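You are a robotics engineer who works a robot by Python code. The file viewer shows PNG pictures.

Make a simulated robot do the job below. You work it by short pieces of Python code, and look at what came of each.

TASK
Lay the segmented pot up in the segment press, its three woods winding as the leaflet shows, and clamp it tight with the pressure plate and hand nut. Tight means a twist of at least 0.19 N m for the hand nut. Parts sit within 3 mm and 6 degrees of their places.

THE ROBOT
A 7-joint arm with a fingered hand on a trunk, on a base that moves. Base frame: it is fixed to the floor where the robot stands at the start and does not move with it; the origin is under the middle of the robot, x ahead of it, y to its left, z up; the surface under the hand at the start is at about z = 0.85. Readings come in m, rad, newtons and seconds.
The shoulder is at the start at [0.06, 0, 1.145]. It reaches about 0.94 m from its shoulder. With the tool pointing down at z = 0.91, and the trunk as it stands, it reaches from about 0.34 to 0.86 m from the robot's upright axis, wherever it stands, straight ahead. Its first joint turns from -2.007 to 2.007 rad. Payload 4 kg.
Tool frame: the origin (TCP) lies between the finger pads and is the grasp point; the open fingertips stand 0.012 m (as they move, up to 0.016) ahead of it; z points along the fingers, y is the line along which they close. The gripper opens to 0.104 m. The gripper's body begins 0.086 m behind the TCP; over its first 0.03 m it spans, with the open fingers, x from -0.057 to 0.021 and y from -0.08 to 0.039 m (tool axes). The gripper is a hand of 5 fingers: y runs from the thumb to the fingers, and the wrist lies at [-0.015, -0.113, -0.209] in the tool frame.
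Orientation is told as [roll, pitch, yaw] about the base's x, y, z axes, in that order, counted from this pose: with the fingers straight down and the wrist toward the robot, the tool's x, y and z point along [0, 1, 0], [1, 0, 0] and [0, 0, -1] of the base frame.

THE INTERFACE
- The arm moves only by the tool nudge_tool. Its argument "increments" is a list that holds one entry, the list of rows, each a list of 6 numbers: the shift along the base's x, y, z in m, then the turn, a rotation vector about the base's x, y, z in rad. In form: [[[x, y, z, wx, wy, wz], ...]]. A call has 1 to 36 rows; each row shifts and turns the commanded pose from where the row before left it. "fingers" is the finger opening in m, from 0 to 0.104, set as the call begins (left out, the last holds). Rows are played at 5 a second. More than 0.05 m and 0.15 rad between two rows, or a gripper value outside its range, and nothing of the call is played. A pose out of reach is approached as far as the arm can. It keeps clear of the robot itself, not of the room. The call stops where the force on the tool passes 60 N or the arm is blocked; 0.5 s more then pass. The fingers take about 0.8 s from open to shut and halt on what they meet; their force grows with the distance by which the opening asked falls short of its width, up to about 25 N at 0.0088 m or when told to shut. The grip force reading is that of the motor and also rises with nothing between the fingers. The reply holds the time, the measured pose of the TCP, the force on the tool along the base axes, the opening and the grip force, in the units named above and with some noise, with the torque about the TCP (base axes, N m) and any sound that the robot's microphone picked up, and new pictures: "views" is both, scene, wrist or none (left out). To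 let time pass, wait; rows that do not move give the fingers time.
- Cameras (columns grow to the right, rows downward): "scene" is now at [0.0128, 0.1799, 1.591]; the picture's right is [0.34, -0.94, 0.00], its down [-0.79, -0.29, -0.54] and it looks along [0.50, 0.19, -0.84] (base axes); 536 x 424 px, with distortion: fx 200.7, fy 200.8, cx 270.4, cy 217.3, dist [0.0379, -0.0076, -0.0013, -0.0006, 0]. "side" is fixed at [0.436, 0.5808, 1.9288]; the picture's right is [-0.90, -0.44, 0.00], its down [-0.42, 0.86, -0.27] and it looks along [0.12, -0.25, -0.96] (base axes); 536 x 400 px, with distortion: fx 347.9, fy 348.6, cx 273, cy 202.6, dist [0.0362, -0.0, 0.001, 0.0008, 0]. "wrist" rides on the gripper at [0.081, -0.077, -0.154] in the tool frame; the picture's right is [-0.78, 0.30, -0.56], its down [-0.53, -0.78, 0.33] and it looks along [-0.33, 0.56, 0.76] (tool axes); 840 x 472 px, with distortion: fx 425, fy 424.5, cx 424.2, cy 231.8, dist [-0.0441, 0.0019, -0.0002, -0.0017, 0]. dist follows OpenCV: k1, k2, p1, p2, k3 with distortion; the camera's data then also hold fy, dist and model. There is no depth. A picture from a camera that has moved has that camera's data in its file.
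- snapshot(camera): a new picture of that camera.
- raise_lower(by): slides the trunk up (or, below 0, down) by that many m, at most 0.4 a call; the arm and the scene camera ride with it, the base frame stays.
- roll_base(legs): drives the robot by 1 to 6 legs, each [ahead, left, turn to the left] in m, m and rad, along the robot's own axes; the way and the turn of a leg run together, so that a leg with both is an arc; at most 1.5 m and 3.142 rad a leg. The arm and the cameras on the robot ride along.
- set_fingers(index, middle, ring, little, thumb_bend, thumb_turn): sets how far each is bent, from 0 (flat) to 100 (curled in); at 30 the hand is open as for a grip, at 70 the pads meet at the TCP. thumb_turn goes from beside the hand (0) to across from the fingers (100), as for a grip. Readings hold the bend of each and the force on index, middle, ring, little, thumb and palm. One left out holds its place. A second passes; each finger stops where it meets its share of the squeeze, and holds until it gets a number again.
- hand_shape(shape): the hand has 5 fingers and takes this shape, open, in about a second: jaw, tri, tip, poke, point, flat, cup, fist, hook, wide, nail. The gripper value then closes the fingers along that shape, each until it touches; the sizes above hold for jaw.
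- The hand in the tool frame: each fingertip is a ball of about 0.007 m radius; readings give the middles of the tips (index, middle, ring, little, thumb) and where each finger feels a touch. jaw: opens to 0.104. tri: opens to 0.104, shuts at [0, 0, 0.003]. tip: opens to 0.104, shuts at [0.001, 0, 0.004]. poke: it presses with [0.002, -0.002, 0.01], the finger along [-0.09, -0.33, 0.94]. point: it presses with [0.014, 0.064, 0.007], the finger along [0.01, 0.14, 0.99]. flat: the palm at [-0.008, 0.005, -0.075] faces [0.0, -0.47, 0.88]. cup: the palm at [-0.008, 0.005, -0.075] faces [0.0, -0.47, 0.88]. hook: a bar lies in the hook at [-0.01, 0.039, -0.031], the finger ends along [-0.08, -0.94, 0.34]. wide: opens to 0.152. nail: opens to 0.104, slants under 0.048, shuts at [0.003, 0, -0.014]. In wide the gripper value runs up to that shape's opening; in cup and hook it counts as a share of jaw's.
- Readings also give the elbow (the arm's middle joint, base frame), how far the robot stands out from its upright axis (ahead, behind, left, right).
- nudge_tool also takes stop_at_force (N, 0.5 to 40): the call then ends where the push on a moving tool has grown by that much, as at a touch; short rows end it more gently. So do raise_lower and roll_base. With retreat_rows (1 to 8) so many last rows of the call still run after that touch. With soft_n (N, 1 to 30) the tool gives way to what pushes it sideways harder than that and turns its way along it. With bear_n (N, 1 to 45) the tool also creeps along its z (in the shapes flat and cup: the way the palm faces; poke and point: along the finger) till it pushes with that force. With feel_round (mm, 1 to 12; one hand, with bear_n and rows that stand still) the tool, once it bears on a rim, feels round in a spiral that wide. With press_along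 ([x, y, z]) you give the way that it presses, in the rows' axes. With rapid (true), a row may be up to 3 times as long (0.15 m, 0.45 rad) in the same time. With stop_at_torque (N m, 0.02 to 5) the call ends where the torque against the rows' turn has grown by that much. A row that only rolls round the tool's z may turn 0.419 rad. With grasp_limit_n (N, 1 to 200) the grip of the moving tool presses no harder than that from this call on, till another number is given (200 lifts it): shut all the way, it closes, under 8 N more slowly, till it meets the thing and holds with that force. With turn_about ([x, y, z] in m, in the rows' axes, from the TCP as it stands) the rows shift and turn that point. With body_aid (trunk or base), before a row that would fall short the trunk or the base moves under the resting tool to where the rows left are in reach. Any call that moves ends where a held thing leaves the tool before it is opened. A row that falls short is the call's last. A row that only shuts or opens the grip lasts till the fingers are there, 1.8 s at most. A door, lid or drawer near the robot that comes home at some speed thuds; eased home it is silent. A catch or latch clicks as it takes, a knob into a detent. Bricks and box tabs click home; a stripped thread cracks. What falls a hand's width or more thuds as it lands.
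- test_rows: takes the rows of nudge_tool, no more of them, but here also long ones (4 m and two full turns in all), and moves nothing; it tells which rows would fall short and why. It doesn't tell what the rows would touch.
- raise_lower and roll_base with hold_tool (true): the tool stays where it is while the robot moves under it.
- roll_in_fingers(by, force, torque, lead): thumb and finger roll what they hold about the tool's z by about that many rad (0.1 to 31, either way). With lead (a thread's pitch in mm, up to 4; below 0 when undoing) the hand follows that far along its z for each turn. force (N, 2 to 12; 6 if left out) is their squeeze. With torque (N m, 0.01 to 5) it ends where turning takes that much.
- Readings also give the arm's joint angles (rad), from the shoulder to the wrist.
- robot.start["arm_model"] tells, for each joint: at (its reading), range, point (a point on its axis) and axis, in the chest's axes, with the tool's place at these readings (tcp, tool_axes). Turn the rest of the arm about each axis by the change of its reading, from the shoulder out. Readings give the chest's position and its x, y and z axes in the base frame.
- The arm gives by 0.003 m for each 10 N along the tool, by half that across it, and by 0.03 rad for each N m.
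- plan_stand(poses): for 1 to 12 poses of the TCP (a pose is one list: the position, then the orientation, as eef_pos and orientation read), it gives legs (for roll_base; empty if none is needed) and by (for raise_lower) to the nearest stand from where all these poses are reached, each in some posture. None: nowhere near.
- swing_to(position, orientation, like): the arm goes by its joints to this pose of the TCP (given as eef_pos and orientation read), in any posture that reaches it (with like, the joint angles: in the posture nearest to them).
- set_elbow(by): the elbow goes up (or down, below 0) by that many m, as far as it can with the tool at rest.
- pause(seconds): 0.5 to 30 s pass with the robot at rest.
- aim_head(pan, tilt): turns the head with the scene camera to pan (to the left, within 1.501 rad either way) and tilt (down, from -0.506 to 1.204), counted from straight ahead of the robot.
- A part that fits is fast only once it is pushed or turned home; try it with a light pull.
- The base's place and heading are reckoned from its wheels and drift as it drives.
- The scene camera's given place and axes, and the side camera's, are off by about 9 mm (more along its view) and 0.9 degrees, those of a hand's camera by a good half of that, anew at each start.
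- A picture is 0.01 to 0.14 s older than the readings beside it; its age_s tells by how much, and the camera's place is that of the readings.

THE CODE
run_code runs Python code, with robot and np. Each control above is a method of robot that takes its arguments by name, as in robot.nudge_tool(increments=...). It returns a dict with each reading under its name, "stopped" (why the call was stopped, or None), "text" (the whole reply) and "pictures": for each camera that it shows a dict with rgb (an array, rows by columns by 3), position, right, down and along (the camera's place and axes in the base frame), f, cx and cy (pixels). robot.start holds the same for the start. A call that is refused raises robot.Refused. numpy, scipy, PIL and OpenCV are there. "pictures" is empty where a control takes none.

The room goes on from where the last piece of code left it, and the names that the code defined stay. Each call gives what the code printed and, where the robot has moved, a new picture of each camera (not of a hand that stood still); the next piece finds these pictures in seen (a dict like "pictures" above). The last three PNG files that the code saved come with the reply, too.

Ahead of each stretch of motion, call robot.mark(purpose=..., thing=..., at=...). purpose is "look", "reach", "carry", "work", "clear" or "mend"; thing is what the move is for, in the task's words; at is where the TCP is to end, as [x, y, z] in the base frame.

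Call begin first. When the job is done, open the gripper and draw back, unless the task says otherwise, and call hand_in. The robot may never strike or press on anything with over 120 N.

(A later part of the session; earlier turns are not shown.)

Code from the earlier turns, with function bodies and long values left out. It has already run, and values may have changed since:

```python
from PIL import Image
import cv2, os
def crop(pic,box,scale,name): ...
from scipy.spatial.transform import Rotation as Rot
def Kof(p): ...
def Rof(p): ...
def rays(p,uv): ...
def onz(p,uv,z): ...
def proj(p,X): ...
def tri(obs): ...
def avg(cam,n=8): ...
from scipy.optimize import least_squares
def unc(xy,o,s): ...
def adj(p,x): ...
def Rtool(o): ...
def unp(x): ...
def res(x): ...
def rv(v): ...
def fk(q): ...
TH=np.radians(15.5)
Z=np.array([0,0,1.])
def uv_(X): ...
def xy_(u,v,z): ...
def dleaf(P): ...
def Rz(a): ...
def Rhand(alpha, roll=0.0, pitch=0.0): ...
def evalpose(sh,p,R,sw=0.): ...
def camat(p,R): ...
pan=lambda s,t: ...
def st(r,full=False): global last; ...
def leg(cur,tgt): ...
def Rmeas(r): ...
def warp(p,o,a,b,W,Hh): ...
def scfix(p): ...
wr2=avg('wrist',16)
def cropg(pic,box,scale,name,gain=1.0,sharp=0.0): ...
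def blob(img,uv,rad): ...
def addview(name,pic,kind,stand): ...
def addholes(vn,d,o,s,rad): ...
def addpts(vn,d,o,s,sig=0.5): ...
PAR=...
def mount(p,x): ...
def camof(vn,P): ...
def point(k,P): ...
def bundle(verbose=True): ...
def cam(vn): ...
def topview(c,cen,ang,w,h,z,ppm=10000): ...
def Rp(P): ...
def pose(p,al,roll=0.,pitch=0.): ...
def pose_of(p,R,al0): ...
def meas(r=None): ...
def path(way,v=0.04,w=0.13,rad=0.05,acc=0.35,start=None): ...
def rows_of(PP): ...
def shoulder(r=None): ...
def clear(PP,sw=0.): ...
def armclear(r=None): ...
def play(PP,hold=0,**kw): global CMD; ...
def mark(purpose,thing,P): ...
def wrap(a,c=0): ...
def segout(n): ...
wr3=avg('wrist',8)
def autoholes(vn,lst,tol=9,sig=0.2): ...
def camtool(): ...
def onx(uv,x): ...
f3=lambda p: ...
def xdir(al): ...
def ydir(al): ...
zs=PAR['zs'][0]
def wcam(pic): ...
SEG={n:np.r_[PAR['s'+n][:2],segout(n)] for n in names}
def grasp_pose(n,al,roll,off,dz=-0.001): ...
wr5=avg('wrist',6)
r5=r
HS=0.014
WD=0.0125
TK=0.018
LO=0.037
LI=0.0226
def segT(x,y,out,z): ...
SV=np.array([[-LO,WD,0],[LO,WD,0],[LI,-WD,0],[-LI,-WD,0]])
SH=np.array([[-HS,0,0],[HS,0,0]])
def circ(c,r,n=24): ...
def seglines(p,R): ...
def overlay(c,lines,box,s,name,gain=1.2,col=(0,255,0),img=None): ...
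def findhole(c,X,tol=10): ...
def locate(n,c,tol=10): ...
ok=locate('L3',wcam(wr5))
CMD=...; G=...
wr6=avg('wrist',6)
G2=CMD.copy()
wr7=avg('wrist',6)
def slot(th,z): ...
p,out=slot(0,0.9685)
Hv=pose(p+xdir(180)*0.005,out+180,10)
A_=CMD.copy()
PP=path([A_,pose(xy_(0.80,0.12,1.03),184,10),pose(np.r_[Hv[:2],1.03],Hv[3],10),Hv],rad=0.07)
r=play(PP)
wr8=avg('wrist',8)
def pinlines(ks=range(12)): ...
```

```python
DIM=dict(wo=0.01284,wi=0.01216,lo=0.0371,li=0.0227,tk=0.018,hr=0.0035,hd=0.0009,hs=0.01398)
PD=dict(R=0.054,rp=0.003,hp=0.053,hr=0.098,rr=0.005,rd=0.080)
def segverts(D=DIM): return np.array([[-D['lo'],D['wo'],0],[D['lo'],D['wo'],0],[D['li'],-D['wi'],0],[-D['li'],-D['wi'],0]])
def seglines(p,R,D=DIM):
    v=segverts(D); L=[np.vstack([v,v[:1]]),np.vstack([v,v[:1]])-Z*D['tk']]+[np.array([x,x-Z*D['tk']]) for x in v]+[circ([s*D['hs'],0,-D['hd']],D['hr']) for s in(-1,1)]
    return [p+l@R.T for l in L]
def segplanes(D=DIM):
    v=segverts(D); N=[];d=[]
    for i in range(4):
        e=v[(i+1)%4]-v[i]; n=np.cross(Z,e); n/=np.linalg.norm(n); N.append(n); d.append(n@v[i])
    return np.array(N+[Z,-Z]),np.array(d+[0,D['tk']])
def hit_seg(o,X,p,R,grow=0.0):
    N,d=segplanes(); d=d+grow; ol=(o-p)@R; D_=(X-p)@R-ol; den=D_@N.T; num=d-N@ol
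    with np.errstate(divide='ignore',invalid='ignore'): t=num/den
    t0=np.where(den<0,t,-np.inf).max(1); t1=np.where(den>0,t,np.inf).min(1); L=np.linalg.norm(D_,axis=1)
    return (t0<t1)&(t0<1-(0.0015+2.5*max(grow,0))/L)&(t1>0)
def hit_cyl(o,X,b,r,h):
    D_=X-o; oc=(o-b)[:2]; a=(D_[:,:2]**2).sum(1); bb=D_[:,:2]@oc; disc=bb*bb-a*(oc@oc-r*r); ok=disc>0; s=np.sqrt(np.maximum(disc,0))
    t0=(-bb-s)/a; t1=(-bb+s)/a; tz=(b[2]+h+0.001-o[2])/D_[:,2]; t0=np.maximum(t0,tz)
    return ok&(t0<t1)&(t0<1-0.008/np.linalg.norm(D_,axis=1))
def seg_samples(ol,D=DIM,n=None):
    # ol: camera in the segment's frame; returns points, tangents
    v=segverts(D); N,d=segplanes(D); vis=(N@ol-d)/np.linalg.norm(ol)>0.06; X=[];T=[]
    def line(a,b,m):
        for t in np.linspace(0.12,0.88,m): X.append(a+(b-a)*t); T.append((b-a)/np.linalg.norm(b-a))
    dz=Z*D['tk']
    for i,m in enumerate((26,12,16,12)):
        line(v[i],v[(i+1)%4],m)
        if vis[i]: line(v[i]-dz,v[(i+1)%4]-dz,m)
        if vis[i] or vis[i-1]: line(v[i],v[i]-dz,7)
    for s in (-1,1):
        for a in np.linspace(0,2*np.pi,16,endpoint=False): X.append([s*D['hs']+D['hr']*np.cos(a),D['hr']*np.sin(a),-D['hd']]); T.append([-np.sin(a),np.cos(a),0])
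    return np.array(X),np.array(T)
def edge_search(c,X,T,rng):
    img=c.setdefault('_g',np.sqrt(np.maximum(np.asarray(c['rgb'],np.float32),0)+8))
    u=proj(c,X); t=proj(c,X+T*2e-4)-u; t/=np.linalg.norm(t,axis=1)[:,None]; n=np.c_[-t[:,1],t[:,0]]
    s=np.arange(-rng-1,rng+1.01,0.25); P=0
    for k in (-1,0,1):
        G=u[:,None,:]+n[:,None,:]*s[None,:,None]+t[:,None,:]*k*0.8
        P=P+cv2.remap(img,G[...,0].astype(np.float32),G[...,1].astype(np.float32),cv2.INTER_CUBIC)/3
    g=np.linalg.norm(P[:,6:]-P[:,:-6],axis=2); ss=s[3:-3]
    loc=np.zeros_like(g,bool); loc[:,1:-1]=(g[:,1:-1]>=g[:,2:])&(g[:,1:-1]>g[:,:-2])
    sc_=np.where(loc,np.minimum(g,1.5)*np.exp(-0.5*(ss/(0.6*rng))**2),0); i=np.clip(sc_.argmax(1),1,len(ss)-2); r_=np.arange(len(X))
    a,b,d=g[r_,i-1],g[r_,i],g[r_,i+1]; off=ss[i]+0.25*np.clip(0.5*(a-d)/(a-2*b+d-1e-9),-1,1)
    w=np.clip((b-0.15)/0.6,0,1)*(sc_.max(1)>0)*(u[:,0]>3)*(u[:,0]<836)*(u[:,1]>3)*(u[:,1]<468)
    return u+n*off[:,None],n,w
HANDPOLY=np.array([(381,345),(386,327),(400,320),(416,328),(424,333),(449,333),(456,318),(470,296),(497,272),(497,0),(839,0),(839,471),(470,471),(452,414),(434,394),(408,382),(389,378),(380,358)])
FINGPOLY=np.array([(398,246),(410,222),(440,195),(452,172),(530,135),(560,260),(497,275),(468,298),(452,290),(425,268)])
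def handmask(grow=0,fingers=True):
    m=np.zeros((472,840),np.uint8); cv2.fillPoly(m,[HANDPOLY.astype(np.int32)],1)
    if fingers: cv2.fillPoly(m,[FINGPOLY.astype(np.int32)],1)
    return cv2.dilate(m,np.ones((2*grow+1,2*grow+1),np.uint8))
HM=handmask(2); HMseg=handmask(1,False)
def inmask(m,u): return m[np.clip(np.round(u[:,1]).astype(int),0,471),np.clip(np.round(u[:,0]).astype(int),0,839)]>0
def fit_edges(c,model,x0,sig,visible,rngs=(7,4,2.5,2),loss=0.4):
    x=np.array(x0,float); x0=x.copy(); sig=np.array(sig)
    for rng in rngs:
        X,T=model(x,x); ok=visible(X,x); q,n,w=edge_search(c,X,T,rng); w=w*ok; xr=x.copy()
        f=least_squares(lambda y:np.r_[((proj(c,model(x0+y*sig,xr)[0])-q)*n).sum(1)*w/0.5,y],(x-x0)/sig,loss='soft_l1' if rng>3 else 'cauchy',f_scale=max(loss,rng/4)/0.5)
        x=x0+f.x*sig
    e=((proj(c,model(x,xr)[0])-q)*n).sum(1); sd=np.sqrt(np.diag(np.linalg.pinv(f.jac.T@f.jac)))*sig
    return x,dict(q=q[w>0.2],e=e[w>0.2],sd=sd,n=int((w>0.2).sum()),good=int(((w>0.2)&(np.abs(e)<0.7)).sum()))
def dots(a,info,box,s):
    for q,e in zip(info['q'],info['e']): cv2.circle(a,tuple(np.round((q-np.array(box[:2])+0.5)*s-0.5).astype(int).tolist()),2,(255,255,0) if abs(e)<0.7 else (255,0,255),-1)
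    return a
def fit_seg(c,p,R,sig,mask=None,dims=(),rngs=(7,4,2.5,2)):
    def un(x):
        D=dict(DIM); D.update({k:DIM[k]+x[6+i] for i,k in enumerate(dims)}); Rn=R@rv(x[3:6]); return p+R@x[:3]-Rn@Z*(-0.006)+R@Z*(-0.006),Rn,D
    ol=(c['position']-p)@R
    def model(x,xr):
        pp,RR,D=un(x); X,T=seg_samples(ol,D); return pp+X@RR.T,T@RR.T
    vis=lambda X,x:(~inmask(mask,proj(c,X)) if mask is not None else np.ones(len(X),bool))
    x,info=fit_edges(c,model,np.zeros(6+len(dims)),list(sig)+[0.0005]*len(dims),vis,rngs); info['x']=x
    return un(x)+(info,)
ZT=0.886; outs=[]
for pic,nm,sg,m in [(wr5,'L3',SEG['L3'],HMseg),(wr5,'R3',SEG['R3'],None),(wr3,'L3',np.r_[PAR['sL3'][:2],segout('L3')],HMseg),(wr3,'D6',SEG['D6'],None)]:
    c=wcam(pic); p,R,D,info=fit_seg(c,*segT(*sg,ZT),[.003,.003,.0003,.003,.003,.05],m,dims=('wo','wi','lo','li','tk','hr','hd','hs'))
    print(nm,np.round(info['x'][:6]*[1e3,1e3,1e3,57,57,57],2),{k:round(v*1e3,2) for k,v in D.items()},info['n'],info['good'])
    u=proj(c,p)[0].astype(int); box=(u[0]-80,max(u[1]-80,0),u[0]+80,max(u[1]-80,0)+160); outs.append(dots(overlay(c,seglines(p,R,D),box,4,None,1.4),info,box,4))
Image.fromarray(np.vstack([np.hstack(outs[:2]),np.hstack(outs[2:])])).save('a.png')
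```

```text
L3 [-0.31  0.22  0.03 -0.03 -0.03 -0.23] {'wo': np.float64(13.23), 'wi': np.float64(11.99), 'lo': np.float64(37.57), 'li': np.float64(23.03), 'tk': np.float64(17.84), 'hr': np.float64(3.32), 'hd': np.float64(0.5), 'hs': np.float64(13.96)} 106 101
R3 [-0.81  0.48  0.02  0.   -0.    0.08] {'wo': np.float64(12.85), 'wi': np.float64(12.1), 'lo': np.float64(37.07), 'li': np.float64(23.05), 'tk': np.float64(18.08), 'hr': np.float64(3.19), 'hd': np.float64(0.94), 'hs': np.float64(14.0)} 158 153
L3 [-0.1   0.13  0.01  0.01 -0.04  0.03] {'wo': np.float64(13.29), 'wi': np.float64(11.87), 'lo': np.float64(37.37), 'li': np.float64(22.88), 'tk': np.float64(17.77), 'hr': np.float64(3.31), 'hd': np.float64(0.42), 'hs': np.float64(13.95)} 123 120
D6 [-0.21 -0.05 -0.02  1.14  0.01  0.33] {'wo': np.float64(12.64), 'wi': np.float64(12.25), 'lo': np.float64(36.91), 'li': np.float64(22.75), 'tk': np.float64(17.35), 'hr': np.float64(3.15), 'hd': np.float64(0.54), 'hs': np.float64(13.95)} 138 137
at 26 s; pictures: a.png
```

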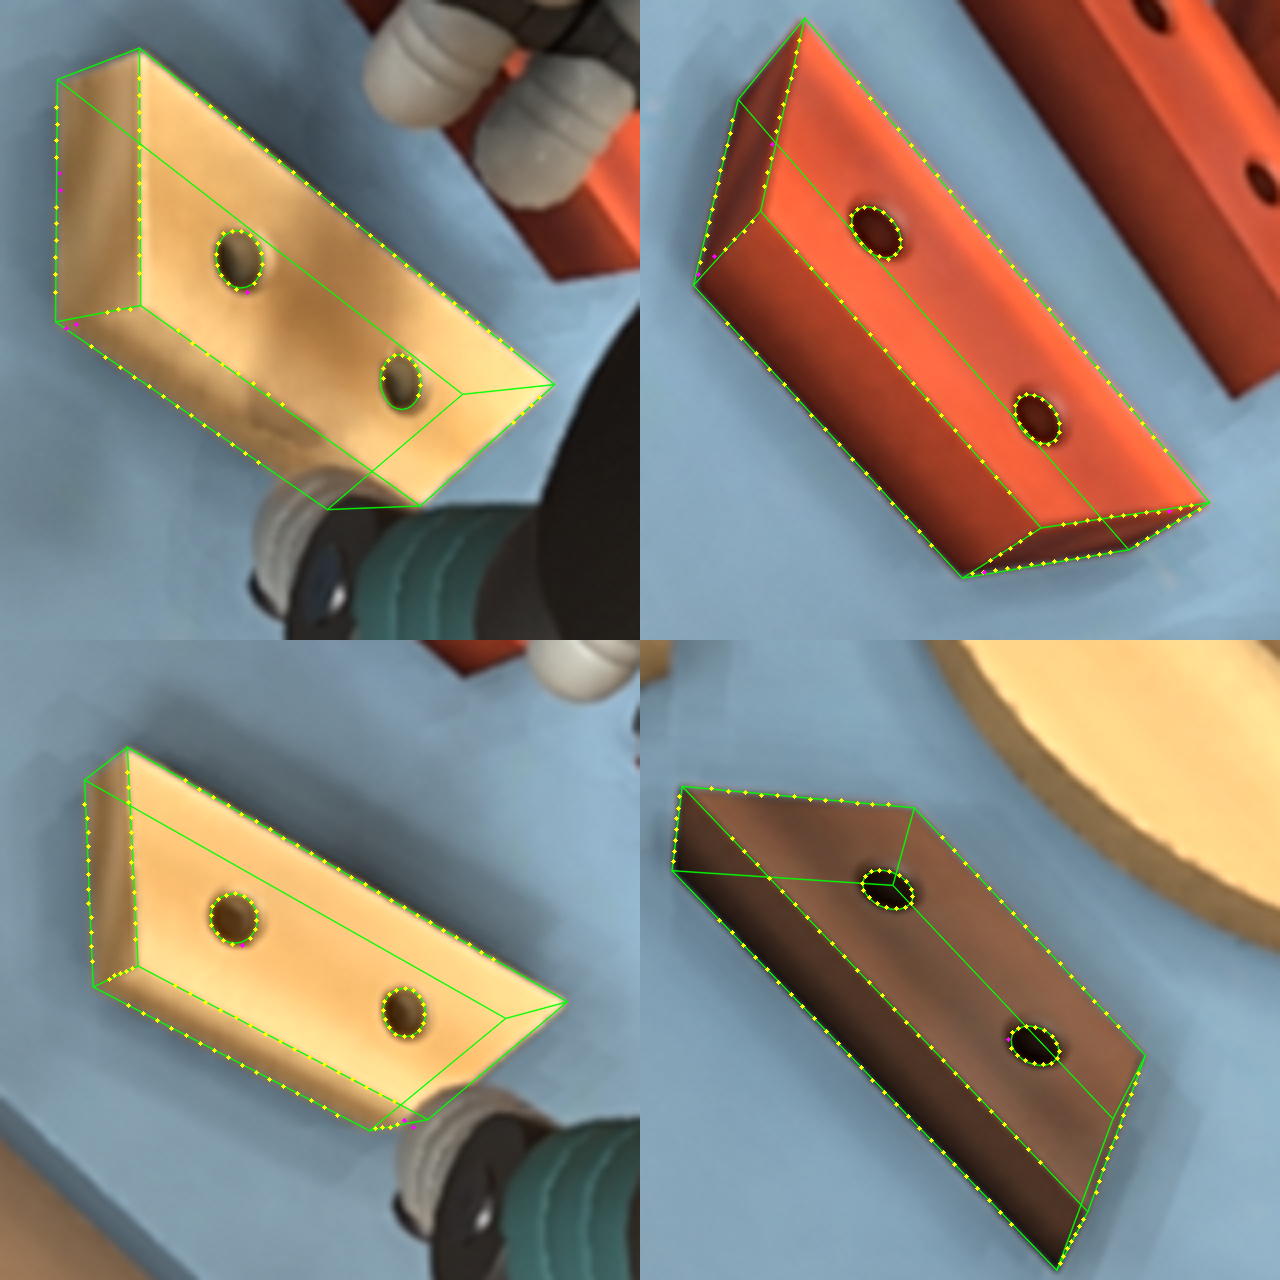

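```python
DIM.update(wo=0.0130,wi=0.0120,lo=0.03725,li=0.0229,tk=0.0179,hr=0.0033,hd=0.0006,hs=0.01397)
PLACED=[]  # (ring, theta)
PRS=np.r_[PAR['press'][:2],0.8883,PAR['press'][2]]   # x,y,z of the disc's top, heading
PD.update(R=0.054,rp=0.003,hp=0.0535,hr=0.098,rr=0.005,rd=0.080,rf=0.002)
def pinpos(k,D=PD): a=np.radians(15+30*k); return np.array([D['R']*np.cos(a),D['R']*np.sin(a),0])
def slot_local(ring,th):
    a=np.radians(th); ey=np.array([np.cos(a),np.sin(a),0]); return ey*PD['R']*np.cos(np.pi/12)+Z*0.018*ring,np.array([np.cross(ey,Z),ey,Z]).T
def press_samples(ol,D=PD,placed=None):
    placed=PLACED if placed is None else placed; X=[];T=[]
    def arc(c,r,a0,a1,m):
        for a in np.linspace(a0,a1,m): X.append(c+r*np.array([np.cos(a),np.sin(a),0])); T.append([-np.sin(a),np.cos(a),0])
    for k in range(13):
        b=pinpos(k,D) if k<12 else np.zeros(3); b0=pinpos(k) if k<12 else b; r=D['rp'] if k<12 else D['rr']; h=D['hp'] if k<12 else D['hr']
        lev=max([rg for rg,th in placed if k<12 and abs(wrap(th-15-30*k))<20]+[0])
        d=ol-b0; a=np.arctan2(d[1],d[0]); da=np.arccos(min(r/np.hypot(d[0],d[1]),1))
        if lev<3:
            for s in(-1,1):
                for t in np.linspace(0.05,0.93,12 if k<12 else 22):
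                    if t*0.0535>lev*0.018+0.001: X.append(b+r*np.array([np.cos(a+s*da),np.sin(a+s*da),0])+Z*h*t); T.append(Z)
            arc(b+Z*(h-0.001),r,a+np.pi-1.0,a+np.pi+1.0,5)
        if lev==0: arc(b,r,a-1.0,a+1.0,7)
    arc(np.zeros(3),D['rd'],0,2*np.pi,150)
    for rg,th in placed:
        p,R=slot_local(rg,th); x,t=seg_samples((ol-p)@R); X+=list(p+x[::2]@R.T); T+=list(t[::2]@R.T)
    return np.array(X),np.array(T)
def fit_press(c,held=None,sig=(.0015,.0015,.001,.002,.002,.004),dims=(),rngs=(6,3.5,2.5,2),mask=None):
    p0_=PRS[:3].copy(); R0_=Rz(PRS[3]); ol=(c['position']-p0_)@R0_; mask=HM if mask is None else mask
    def un(x):
        D=dict(PD); D.update({k:PD[k]+x[6+i] for i,k in enumerate(dims)}); R=rv(x[3:6])@R0_; return p0_+x[:3]+Z*0.04-R@Z*0.04,R,D
    base=press_samples(ol)
    def model(x,xr):
        p,R,D=un(x); X,T=press_samples(ol,D) if dims else base; return p+X@R.T,T@R.T
    def vis(X,x):
        p,R,D=un(x); o=c['position']; ok=~inmask(mask,proj(c,X))&((X-o)@c['along']>0.03)
        if held is not None: ok&=~hit_seg(o,X,held[0],held[1],0.0012)
        for k in range(12): ok&=~hit_cyl(o,X,p+R@pinpos(k),0.0042,D['hp'])
        ok&=~hit_cyl(o,X,p,0.0062,D['hr'])
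        for rg,th in PLACED:
            ps,Rs=slot_local(rg,th); ok&=~hit_seg(o,X,p+R@ps,R@Rs,0.0)
        return ok
    x,info=fit_edges(c,model,np.zeros(6+len(dims)),list(sig)+[0.002 if k in('rd','hp','hr') else 0.0003 for k in dims],vis,rngs); info['x']=x
    return un(x)+(info,)
def presslines(p,R,D=PD):
    L=[circ([0,0,0],D['rd'],90),circ([0,0,D['hr']-0.001],D['rr'])]
    for k in range(12): b=pinpos(k,D); L+=[circ(b+Z*(D['hp']-0.001),D['rp'])]
    return [p+l@R.T for l in L]
def incam(c,p,R): Rc=Rof(c); return Rc.T@(p-c['position']),Rc.T@R
def fromcam(c,p,R): Rc=Rof(c); return c['position']+Rc@p,Rc@R
def tilt(R): return np.round(np.degrees([R[2,0],R[2,1]]),2)
c7=wcam(wr7); p7,R7,D,i7=fit_seg(c7,*segT(*SEG['L3'],ZT),[.002,.002,.0003,.01,.005,.03],HMseg); print('on mat',i7['x']*[1e3,1e3,1e3,57,57,57],i7['n'],i7['good'])
c8=wcam(wr8); p8,R8=fromcam(c8,*incam(c7,p7,R7)); p8,R8,D,i8=fit_seg(c8,p8,R8,[.0006,.001,.0008,.04,.03,.03],HMseg); print('held',i8['x']*[1e3,1e3,1e3,57,57,57],i8['sd']*[1e3,1e3,1e3,57,57,57],i8['n'],i8['good'],tilt(R8))
pp,Rr,Dp,ip=fit_press(c8,(p8,R8),dims=('rd','hp','hr','rp','rr'),rngs=(8,5,3,2)); print('press',ip['x']*1e3,ip['sd']*1e3,ip['n'],ip['good'],Dp)
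box=(80,215,480,472); a=overlay(c8,presslines(pp,Rr,Dp)+seglines(p8,R8),box,4,None,1.5); Image.fromarray(dots(dots(a,ip,box,4),i8,box,4)).save('a.png')
```

```text
on mat [-0.5695 -0.9335  1.9236 -0.5376 -0.7027 -2.2982] 84 77
held [ 0.6812 -0.0929 -0.1545 -1.5731 -0.1871  1.2553] [0.2355 0.2256 0.3494 0.4492 0.3397 0.2759] 83 81 [ 0.99 -2.1 ]
press [ 0.1049  0.2532  0.5111  2.4561  1.1952 -3.6838 -2.3184  0.0529  0.5608 -0.2374 -0.4331] [0.0669 0.0782 0.3217 1.645  1.386  0.8186 0.0894 0.3454 0.4084 0.0373 0.0628] 225 189 {'R': 0.054, 'rp': np.float64(0.0027626462889249396), 'hp': np.float64(0.05355285748912906), 'hr': np.float64(0.09856080469958109), 'rr': np.float64(0.004566870459454858), 'rd': np.float64(0.07768160314100417), 'rf': 0.002}
at 26 s; pictures: a.png
```

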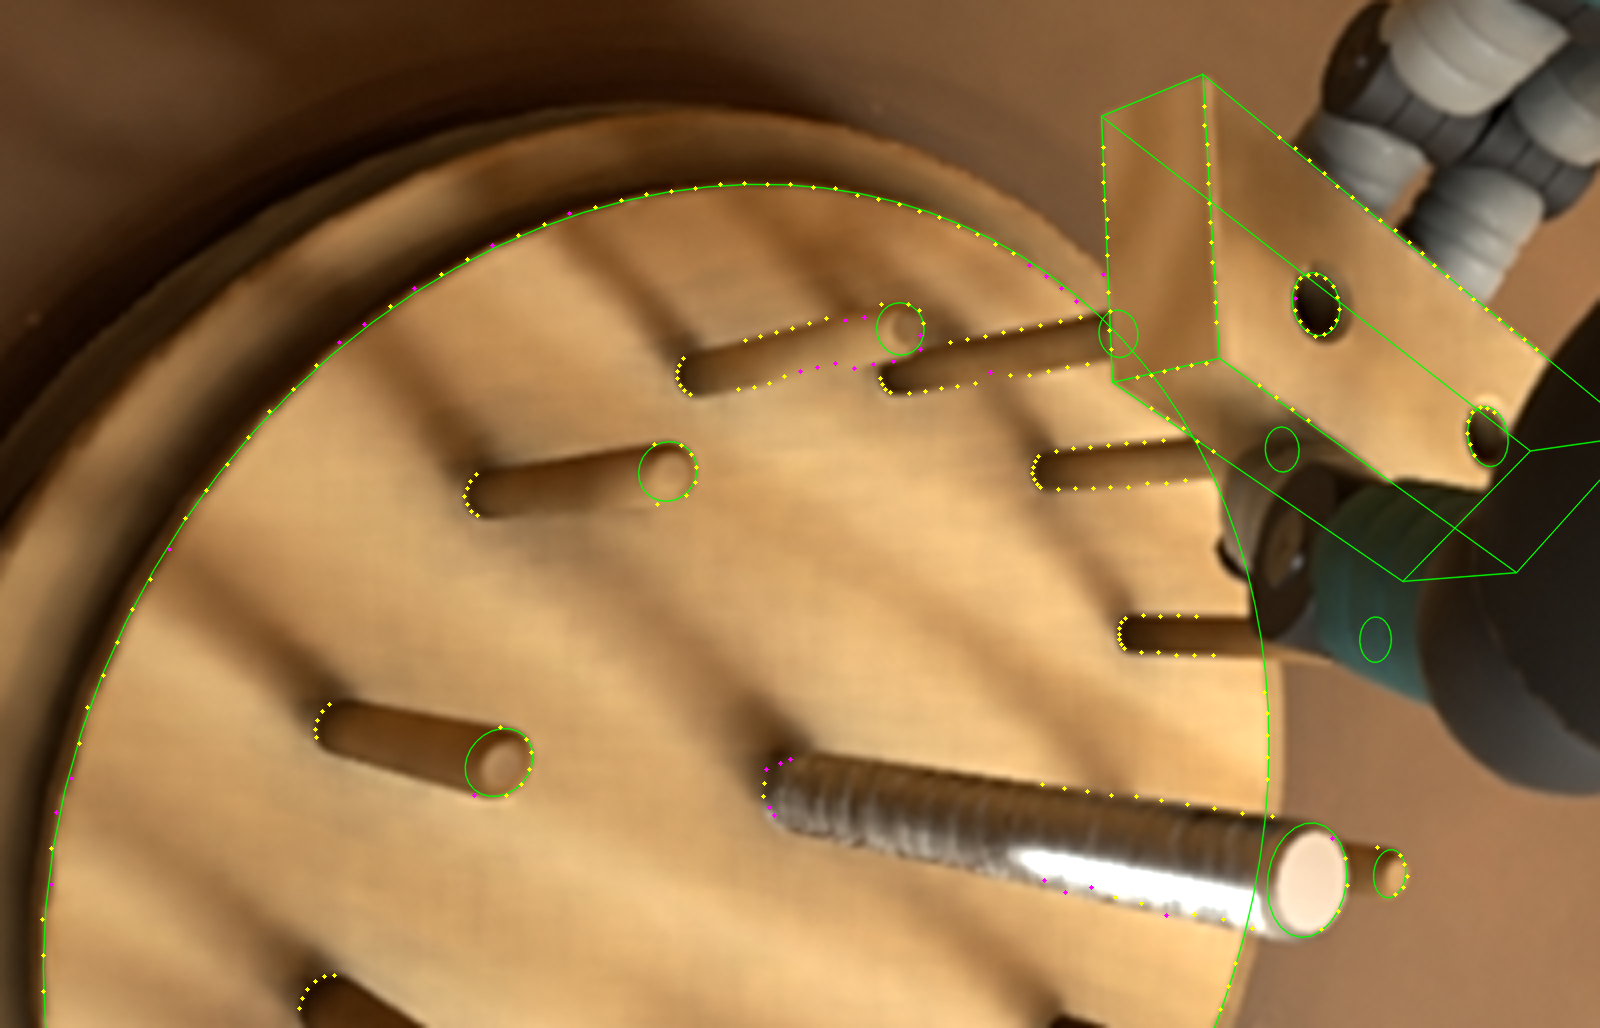

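```python
GAM=1.0
def edge_search(c,X,T,rng):
    key='_g%.1f'%GAM
    if key not in c: c[key]=((np.maximum(np.asarray(c['rgb'],np.float32),0)+4)/255)**GAM
    img=c[key]
    u=proj(c,X); t=proj(c,X+T*2e-4)-u; t/=np.linalg.norm(t,axis=1)[:,None]; n=np.c_[-t[:,1],t[:,0]]
    s=np.arange(-rng-1,rng+1.01,0.25); P=0
    for k in (-1,0,1):
        G=u[:,None,:]+n[:,None,:]*s[None,:,None]+t[:,None,:]*k*0.8
        P=P+cv2.remap(img,G[...,0].astype(np.float32),G[...,1].astype(np.float32),cv2.INTER_CUBIC)/3
    m=np.maximum(P.mean(1,keepdims=True),1e-4); P=P*(16*0.5/GAM*m**(0.5/GAM-1))
    g=np.linalg.norm(P[:,6:]-P[:,:-6],axis=2); ss=s[3:-3]
    loc=np.zeros_like(g,bool); loc[:,1:-1]=(g[:,1:-1]>=g[:,2:])&(g[:,1:-1]>g[:,:-2])
    sc_=np.where(loc,np.minimum(g,1.5)*np.exp(-0.5*(ss/(0.6*rng))**2),0); i=np.clip(sc_.argmax(1),1,len(ss)-2); r_=np.arange(len(X))
    a,b,d=g[r_,i-1],g[r_,i],g[r_,i+1]; off=ss[i]+0.25*np.clip(0.5*(a-d)/(a-2*b+d-1e-9),-1,1)
    w=np.clip((b-0.15)/0.6,0,1)*(sc_.max(1)>0)*(u[:,0]>3)*(u[:,0]<836)*(u[:,1]>3)*(u[:,1]<468)
    return u+n*off[:,None],n,w
def fit_edges(c,model,x0,sig,visible,rngs=(7,4,2.5,2),px=0.9):
    x=np.array(x0,float); x0=x.copy(); sig=np.array(sig)
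    for rng in rngs:
        X,T=model(x,x); ok=visible(X,x); q,n,w=edge_search(c,X,T,rng); w=w*ok
        ef=lambda y:((proj(c,model(y,x)[0])-q)*n).sum(1)
        e0=ef(x); J=np.array([(ef(x+np.eye(len(x))[i]*sig[i]*0.05)-e0)/0.05 for i in range(len(x))]).T
        y0=(x-x0)/sig; y=y0.copy(); k=max(0.45,rng/4)
        for it in range(25):
            e=e0+J@(y-y0); kk=k*(1+4*0.7**it); W=w*w/(1+(e/kk)**2)/px**2
            A=J.T@(J*W[:,None])+np.eye(len(x)); y=np.linalg.solve(A,-J.T@(W*(e0-J@y0)))
        x=x0+y*sig
    e=e0+J@(y-y0); sd=np.sqrt(np.diag(np.linalg.inv(A)))*sig
    return x,dict(q=q[w>0.2],e=e[w>0.2],sd=sd,n=int((w>0.2).sum()),good=int(((w>0.2)&(np.abs(e)<0.7)).sum()))
for GAM in (0.5,1.0,2.2):
  print(GAM)
  for pic,nm,sg,m in [(wr5,'L3',SEG['L3'],HMseg),(wr6,'L3',SEG['L3'],HMseg),(wr3,'L3',np.r_[PAR['sL3'][:2],segout('L3')],HMseg),(wr5,'R3',SEG['R3'],None),(wr6,'R3',SEG['R3'],None),(wr3,'D6',SEG['D6'],None)]:
    c=wcam(pic); p,R,D,info=fit_seg(c,*segT(*sg,ZT),[.003,.003,.0001,.002,.002,.05],m,dims=('wo','wi','lo','li','tk','hr','hd','hs'))
    p_,R_,D_,i2=fit_seg(c,*segT(*sg,ZT),[.003,.003,.005,.002,.002,.05],m)
    print(nm,np.round(info['x'][:2]*1e3,2),' '.join('%s %.2f'%(k,v*1e3) for k,v in D.items()),info['n'],info['good'],'free z %.2f'%(i2['x'][2]*1e3))
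```

```text
0.5
L3 [-0.3   0.26] wo 13.20 wi 12.00 lo 37.54 li 23.05 tk 17.88 hr 3.32 hd 0.51 hs 13.97 104 101 free z 1.01
L3 [-1.01 -0.09] wo 13.12 wi 12.04 lo 37.42 li 22.97 tk 17.60 hr 3.28 hd 0.49 hs 13.92 90 85 free z 0.11
L3 [-0.07  0.2 ] wo 13.22 wi 11.93 lo 37.36 li 22.93 tk 17.81 hr 3.30 hd 0.55 hs 13.96 123 120 free z 0.67
R3 [-0.81  0.29] wo 13.04 wi 11.91 lo 37.09 li 23.05 tk 18.02 hr 3.18 hd 0.71 hs 13.98 158 153 free z -0.05
R3 [-0.99 -0.08] wo 12.91 wi 11.88 lo 36.95 li 22.98 tk 18.03 hr 3.16 hd 0.66 hs 13.91 157 147 free z -0.52
D6 [-0.14 -0.27] wo 12.66 wi 11.95 lo 37.00 li 22.81 tk 17.88 hr 3.12 hd 0.69 hs 13.97 138 137 free z -1.91
1.0
L3 [-0.3   0.23] wo 13.17 wi 11.99 lo 37.44 li 23.06 tk 17.82 hr 3.38 hd 0.51 hs 13.97 106 100 free z 0.73
L3 [-0.99 -0.13] wo 13.09 wi 12.01 lo 37.39 li 22.97 tk 17.64 hr 3.35 hd 0.50 hs 13.95 90 85 free z -0.01
L3 [-0.09  0.15] wo 13.19 wi 11.87 lo 37.33 li 22.89 tk 17.85 hr 3.42 hd 0.59 hs 14.00 123 118 free z 0.22
R3 [-0.8   0.28] wo 13.00 wi 11.87 lo 37.10 li 23.01 tk 18.23 hr 3.28 hd 0.71 hs 13.97 158 153 free z 0.04
R3 [-0.96 -0.04] wo 12.92 wi 11.84 lo 36.94 li 22.92 tk 18.29 hr 3.27 hd 0.72 hs 13.93 157 148 free z -0.22
D6 [-0.1  -0.26] wo 12.64 wi 12.04 lo 37.08 li 22.81 tk 18.11 hr 3.29 hd 0.75 hs 13.98 138 138 free z -1.14
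2.2
L3 [-0.32  0.19] wo 13.06 wi 11.96 lo 37.27 li 23.02 tk 17.80 hr 3.52 hd 0.50 hs 13.98 106 100 free z 0.20
L3 [-0.94 -0.18] wo 12.99 wi 12.00 lo 37.32 li 22.93 tk 17.71 hr 3.47 hd 0.54 hs 13.99 90 84 free z -0.21
L3 [-0.05  0.08] wo 13.07 wi 11.77 lo 37.30 li 22.86 tk 17.97 hr 3.65 hd 0.62 hs 13.96 123 117 free z -0.85
R3 [-0.8   0.27] wo 12.95 wi 11.78 lo 37.15 li 22.93 tk 18.68 hr 3.54 hd 0.75 hs 13.98 158 150 free z 0.31
R3 [-0.97 -0.03] wo 12.94 wi 11.81 lo 37.12 li 22.88 tk 18.59 hr 3.43 hd 0.75 hs 13.95 156 145 free z 0.13
D6 [-0.05 -0.32] wo 12.67 wi 12.16 lo 37.22 li 22.84 tk 18.57 hr 3.56 hd 0.89 hs 13.97 138 134 free z 0.34
at 26 s; pictures: none, as the robot has not moved
```

```python
GAM=2.2
DIM.update(wo=0.01295,wi=0.01192,lo=0.03723,li=0.0229,tk=0.0181,hr=0.0035,hd=0.00065,hs=0.01397)
PD.update(rd=0.0778,hr=0.0985,rp=0.0028,rr=0.0048)
K6=np.array([1e3,1e3,1e3,57.3,57.3,57.3])
c7=wcam(wr7); p7,R7,D,i7=fit_seg(c7,*segT(*SEG['L3'],ZT),[.002,.002,.0003,.01,.005,.03],HMseg); print('on mat',i7['x']*K6,i7['n'],i7['good'])
c8=wcam(wr8); p8,R8=fromcam(c8,*incam(c7,p7,R7)); p8,R8,D,i8=fit_seg(c8,p8,R8,[.0004,.001,.0006,.04,.03,.03],HMseg); print('held',i8['x']*K6,i8['sd']*K6,i8['n'],i8['good'],tilt(R8))
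pp,Rr,Dp,ip=fit_press(c8,(p8,R8),dims=('rd','hp','hr','rp','rr'),rngs=(6,4,3,2)); print('press',ip['x']*1e3,ip['sd']*1e3,ip['n'],ip['good'],Dp)
c2=wcam(wr2); pp2,Rr2,Dp2,ip2=fit_press(c2,None,dims=('rd','hp','hr','rp','rr'),rngs=(3,2,2),mask=np.zeros((472,840),np.uint8)); print('press far view',ip2['x']*1e3,ip2['sd']*1e3,ip2['n'],ip2['good'],Dp2)
def rel(pp,Rr,ring,th,p,R):
    ps,Rs=slot_local(ring,th); ps=pp+Rr@ps; Rs=Rr@Rs
    return Rs.T@(p-R@Z*0.018-ps)*1e3+Z*18, np.degrees(Rot.from_matrix(Rs.T@R).as_rotvec())
print('bottom centre rel. slot (mm), angles',rel(pp,Rr,1,0,p8,R8))
```

```text
on mat [ 0.5028  0.1091  0.1799 -0.056  -0.0919 -1.5468] 86 77
held [ 0.2859 -0.6437  0.6417 -1.5537 -0.6587  0.7651] [0.2461 0.2307 0.3516 0.6382 0.4907 0.3879] 83 80 [ 0.86 -1.59]
press [ 0.1785  0.1987  0.1604  0.2441  0.0928 -2.5699 -0.3757 -0.0504  0.0583  0.1706 -0.1041] [0.0938 0.1017 0.357  1.4452 1.4027 1.1652 0.1083 0.3886 0.4509 0.0479 0.0917] 235 204 {'R': 0.054, 'rp': np.float64(0.002970639628028954), 'hp': np.float64(0.053449603331070884), 'hr': np.float64(0.0985583028695222), 'rr': np.float64(0.004695909328048427), 'rd': np.float64(0.07742432743409994), 'rf': 0.002}
press far view [-0.3477 -0.1643 -1.116  -0.7725 -0.8618 -0.9394 -0.2216 -0.9041 -0.7949  0.1963  0.3079] [0.1821 0.2031 0.5614 1.6267 1.5577 1.3689 0.1222 0.4717 0.8871 0.055  0.1285] 586 514 {'R': 0.054, 'rp': np.float64(0.0029962944624024957), 'hp': np.float64(0.05259591804177068), 'hr': np.float64(0.0977050768957847), 'rr': np.float64(0.005107939645215857), 'rd': np.float64(0.07757837322950889), 'rf': 0.002}
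bottom centre rel. slot (mm), angles (array([ 2.5717,  0.1143, 67.8312]), array([-1.5904, -0.8684, -0.3099]))
at 26 s; pictures: none, as the robot has not moved
```

```python
PD.update(rd=0.0775,hr=0.0985,rp=0.003,rr=0.005,hp=0.0535)
PRS=np.r_[pp[:2],0.8883,PRS[3]-0.002]
def target_cmd(pp,Rr,ring,th,p,R,hb,dy=0.0,dx=0.0,tiltgain=1.0):
    # command that puts the held segment's bottom hb above the disc, over its slot
    ps,Rs=slot_local(ring,th); Rs=Rr@Rs; ps=pp+Rr@(ps*[1,1,0]+Z*hb)+Rs@[dx,dy,0]
    w=Rot.from_matrix(Rs@R.T).as_rotvec(); w[:2]*=tiltgain; dR=rv(w); pb=p-R@Z*0.018
    m=meas(); newp=ps+dR@(m[:3]-pb); return pose_of(CMD[:3]+newp-m[:3],dR@Rp(CMD),CMD[3])
def look(ring,th,prev,sig=(.0003,.0004,.0003,.015,.015,.015),n=5,show=True,rngs=(6,3.5,2.5,2)):
    global HELD,cL
    c=cL=wcam(avg('wrist',n)); p,R=fromcam(c,*prev); p,R,D,i1=fit_seg(c,p,R,sig,HMseg,rngs=(5,3,2)); HELD=incam(c,p,R)
    pp,Rr,Dp,ip=fit_press(c,(p,R),sig=(.0015,.0015,.0006,.002,.002,.003),rngs=rngs)
    d,an=rel(pp,Rr,ring,th,p,R)
    print('held',np.round(i1['x']*K6,1),i1['good'],'/',i1['n'],'| press',np.round(ip['x']*K6,2),ip['good'],'/',ip['n'],'| off',np.round(d,2),'ang',np.round(an,2))
    if show:
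        box=(100,150,520,472); a=overlay(c,presslines(pp,Rr,Dp)+seglines(p,R),box,3,None,1.5); Image.fromarray(dots(dots(a,ip,box,3),i1,box,3)).save('a.png')
    return pp,Rr,p,R,d,an
HELD=incam(c8,p8,R8)
T1=target_cmd(pp,Rr,1,0,p8,R8,0.0565); print(T1-CMD)
r=play(path([T1],v=0.008,acc=0.5))
L=look(1,0,HELD)
```

```text
[-0.0011  0.0022 -0.0113  0.0409 -0.8638 -1.6155]
t 27.0 stop None pos [0.6865, 0.636, 0.9596] ori [-9.3 -1.4 15.8] F [-0.2, 0.5, -0.4] T [0.0, 0.01, -0.01] w 0.0204 gf 10.3
   err [ 0.5 -0.3  2.4  0.   0.1  0.2] q [-47  65 -43  87  67  11 -31] arm-leaflet 0.074 chest z 1.2435
held [-0.1 -0.2 -0.1  0.6 -0.5 -1.1] 81 / 85 | press [-1.58 -0.7   0.18 -0.03 -0.1  -0.  ] 211 / 225 | off [-1.59  0.98 56.9 ] ang [ 0.32 -0.39 -1.34]
at 27 s; pictures: scene, wrist, side, a.png
```

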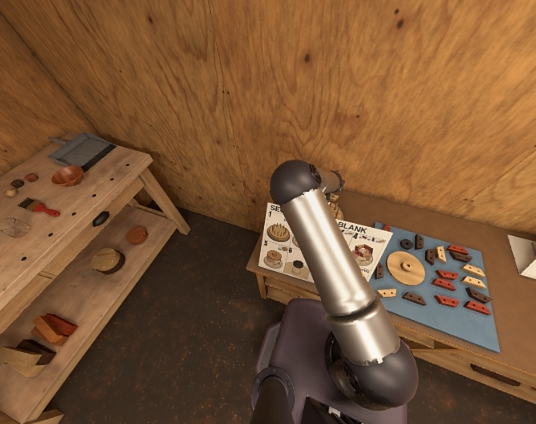

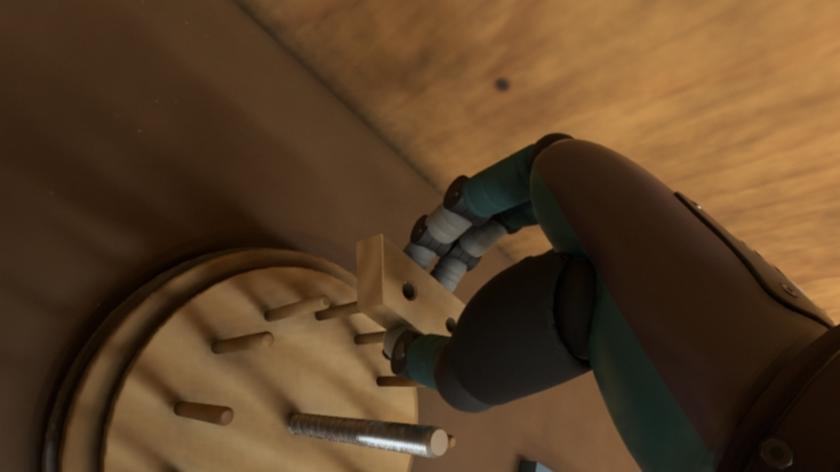

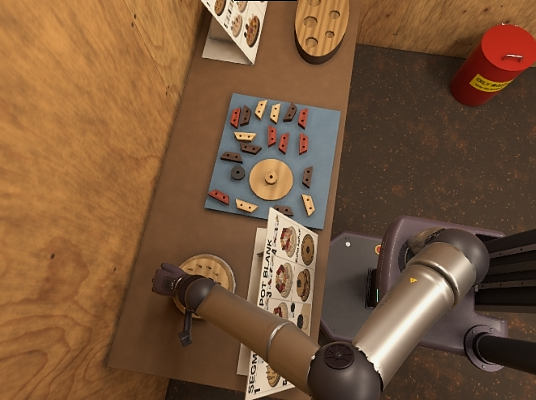

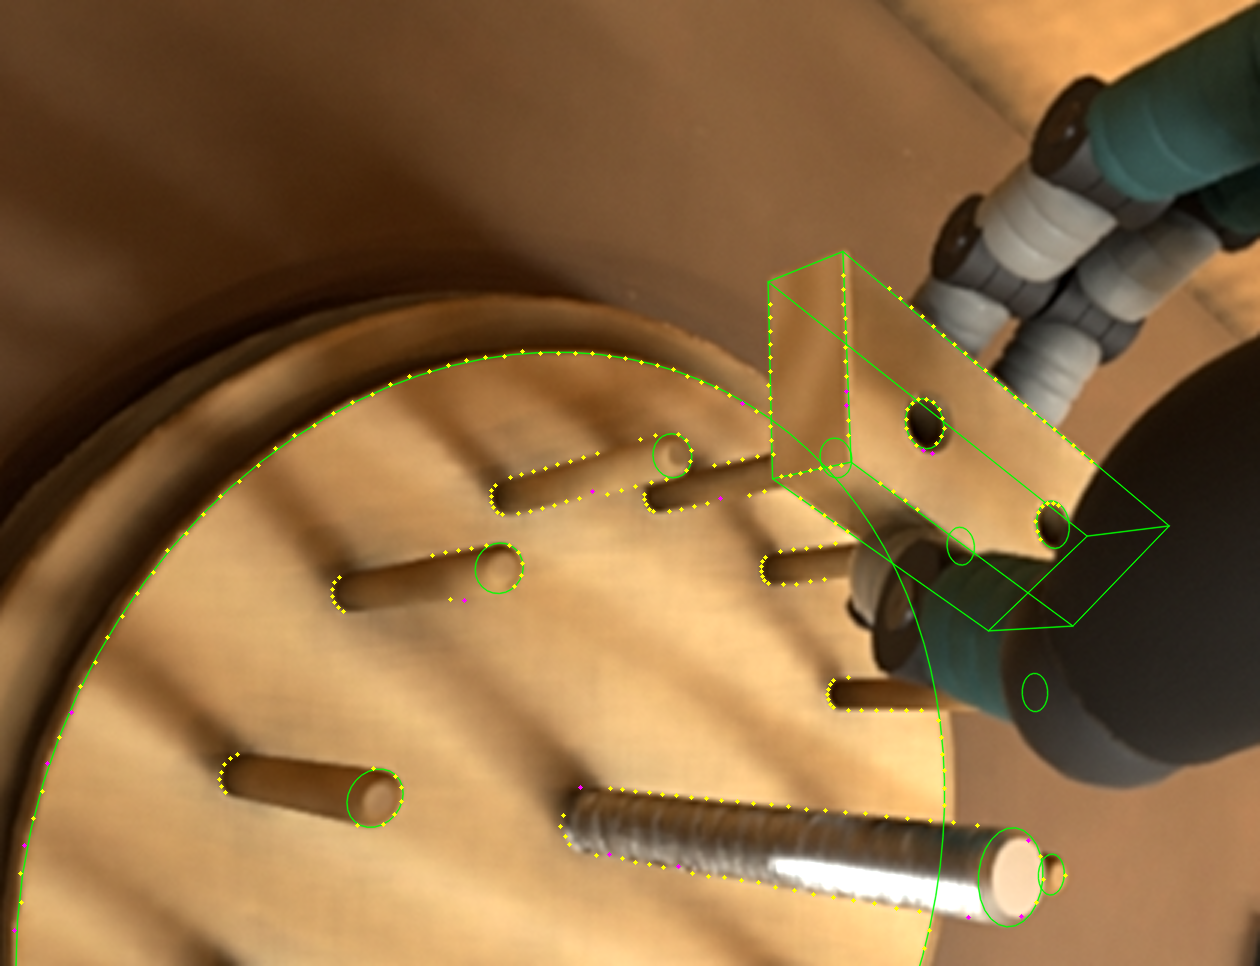

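```python
T1=target_cmd(L[0],L[1],1,0,L[2],L[3],0.0560,tiltgain=0.5); print(T1-CMD)
PP=[CMD,(CMD+T1)/2,T1]+[T1-np.r_[0,0,0.0015*i,0,0,0] for i in range(1,8)]
r=play(np.array(PP),stop_at_force=4,hold=2); print(r['finger forces'],r.get('mean force'))
L=look(1,0,HELD)
```

```text
[-0.0006 -0.0019 -0.0009  1.3628 -0.1959  0.1618]
t 30.3 stop None pos [0.6853, 0.634, 0.9465] ori [-9.3 -1.4 17.2] F [2.2, 0.7, 0.1] T [-0.01, -0.03, 0.0] w 0.0211 gf 10.3
   err [-0.2 -0.5  0.7  0.1  0.4  0.1] q [-43  64 -37  87  67   7 -36] arm-leaflet 0.067 chest z 1.2435
[5.0, 5.1, 0.0, 0.1, 8.2, 0.0] [0.82, 0.2, 0.11]
held [ 0.2  0.3  0.3 -0.6  0.6  0.1] 78 / 85 | press [-0.83 -0.12 -0.12 -0.03 -0.06 -0.04] 195 / 212 | off [ 0.55 -0.18 44.56] ang [-0.34  0.08  0.33]
at 30 s; pictures: scene, wrist, side, a.png
```

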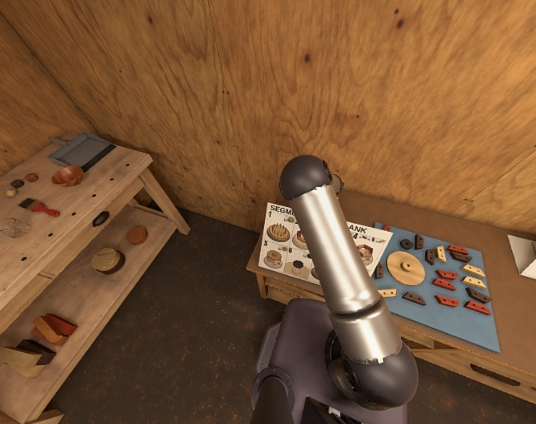

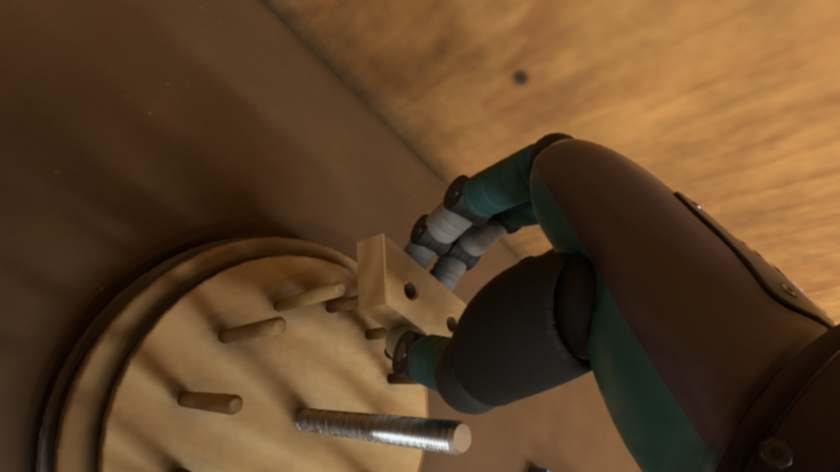

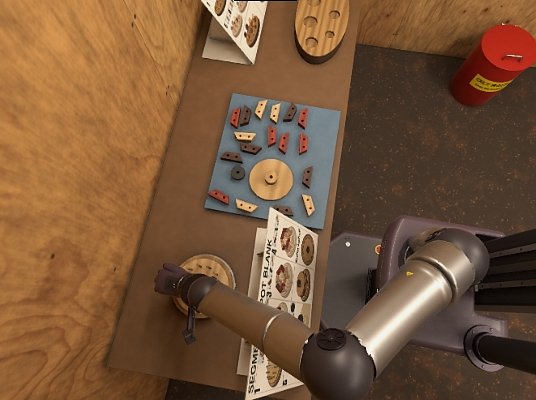

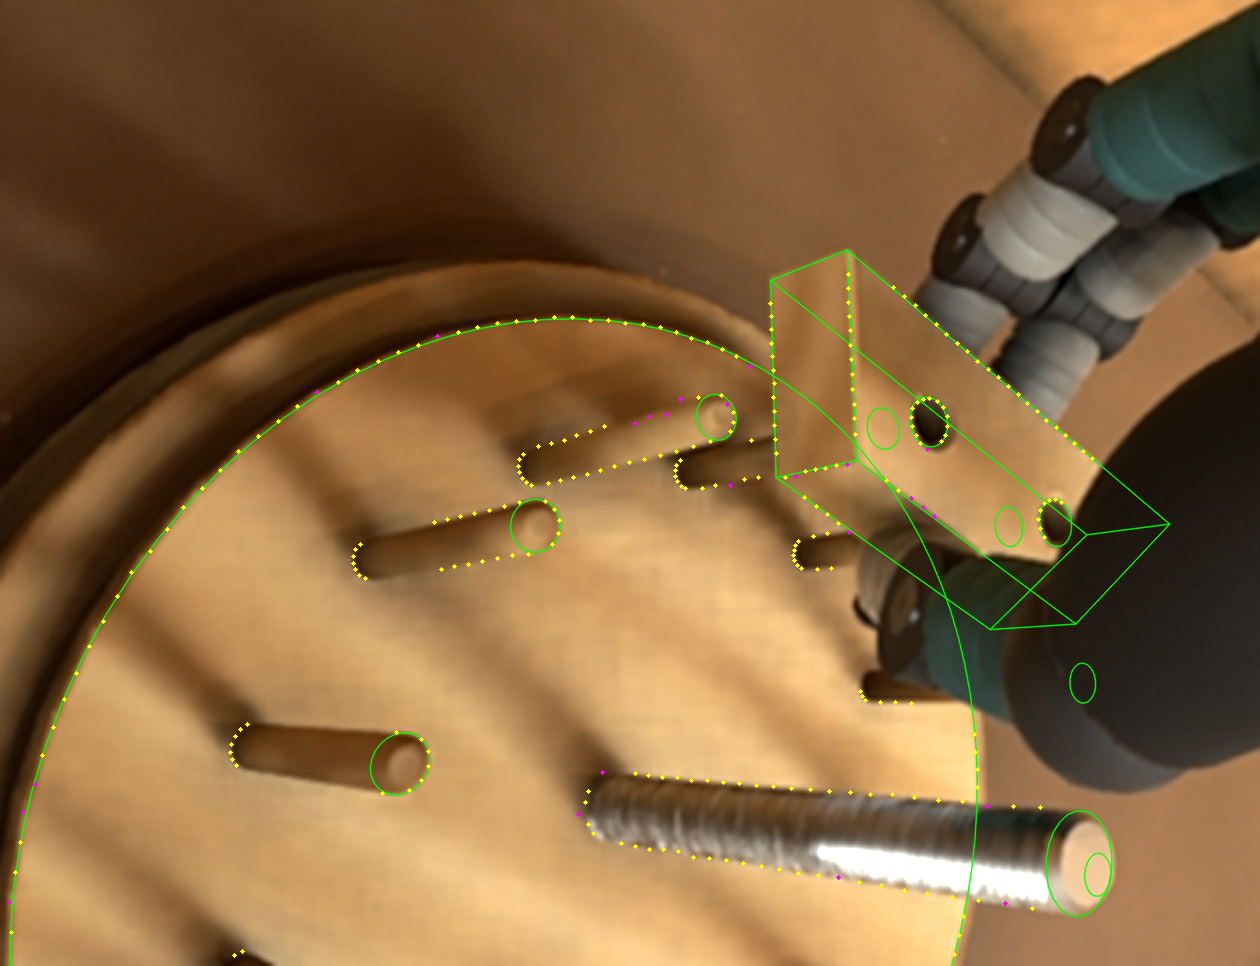

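```python
def downs(P,steps):
    out=[np.array(P,float)]
    for s in steps: out.append(out[-1]-np.r_[0,0,s,0,0,0])
    return out
h=L[4][2]*1e-3-0.001
steps=[0.003]+[(h-0.003-0.0055)/8]*8+[0.0025,0.0015,0.0015]
r=play(np.array(downs(CMD,steps)),stop_at_force=5,hold=2); print(r['finger forces'],r.get('mean force'),r.get('touch'))
L=look(1,0,HELD)
```

```text
t 33.2 stop None pos [0.6848, 0.6352, 0.9051] ori [-9.3 -1.4 17.4] F [3.3, 1.0, 1.2] T [0.02, -0.02, -0.04] w 0.0221 gf 10.5
   err [-0.7  0.7  2.8  0.3  0.4  0.1] q [-37  67 -28  85  66   0 -39] arm-leaflet 0.045 chest z 1.2435
[5.4, 5.2, 0.1, 0.1, 8.0, 0.1] [2.52, 0.34, 1.29] [[0.0084, 0.012, 0.0031], [-0.0069, 0.0122, 0.0043], None, None, [-0.0002, -0.013, 0.0033]]
held [-0.1  0.4  0.1 -0.4 -0.1 -0.2] 66 / 80 | press [-1.38 -0.42  0.25 -0.01 -0.1  -0.07] 142 / 169 | off [ 0.36 -0.2   2.41] ang [-0.72  0.03  0.06]
at 33 s; pictures: scene, wrist, side, a.png
```

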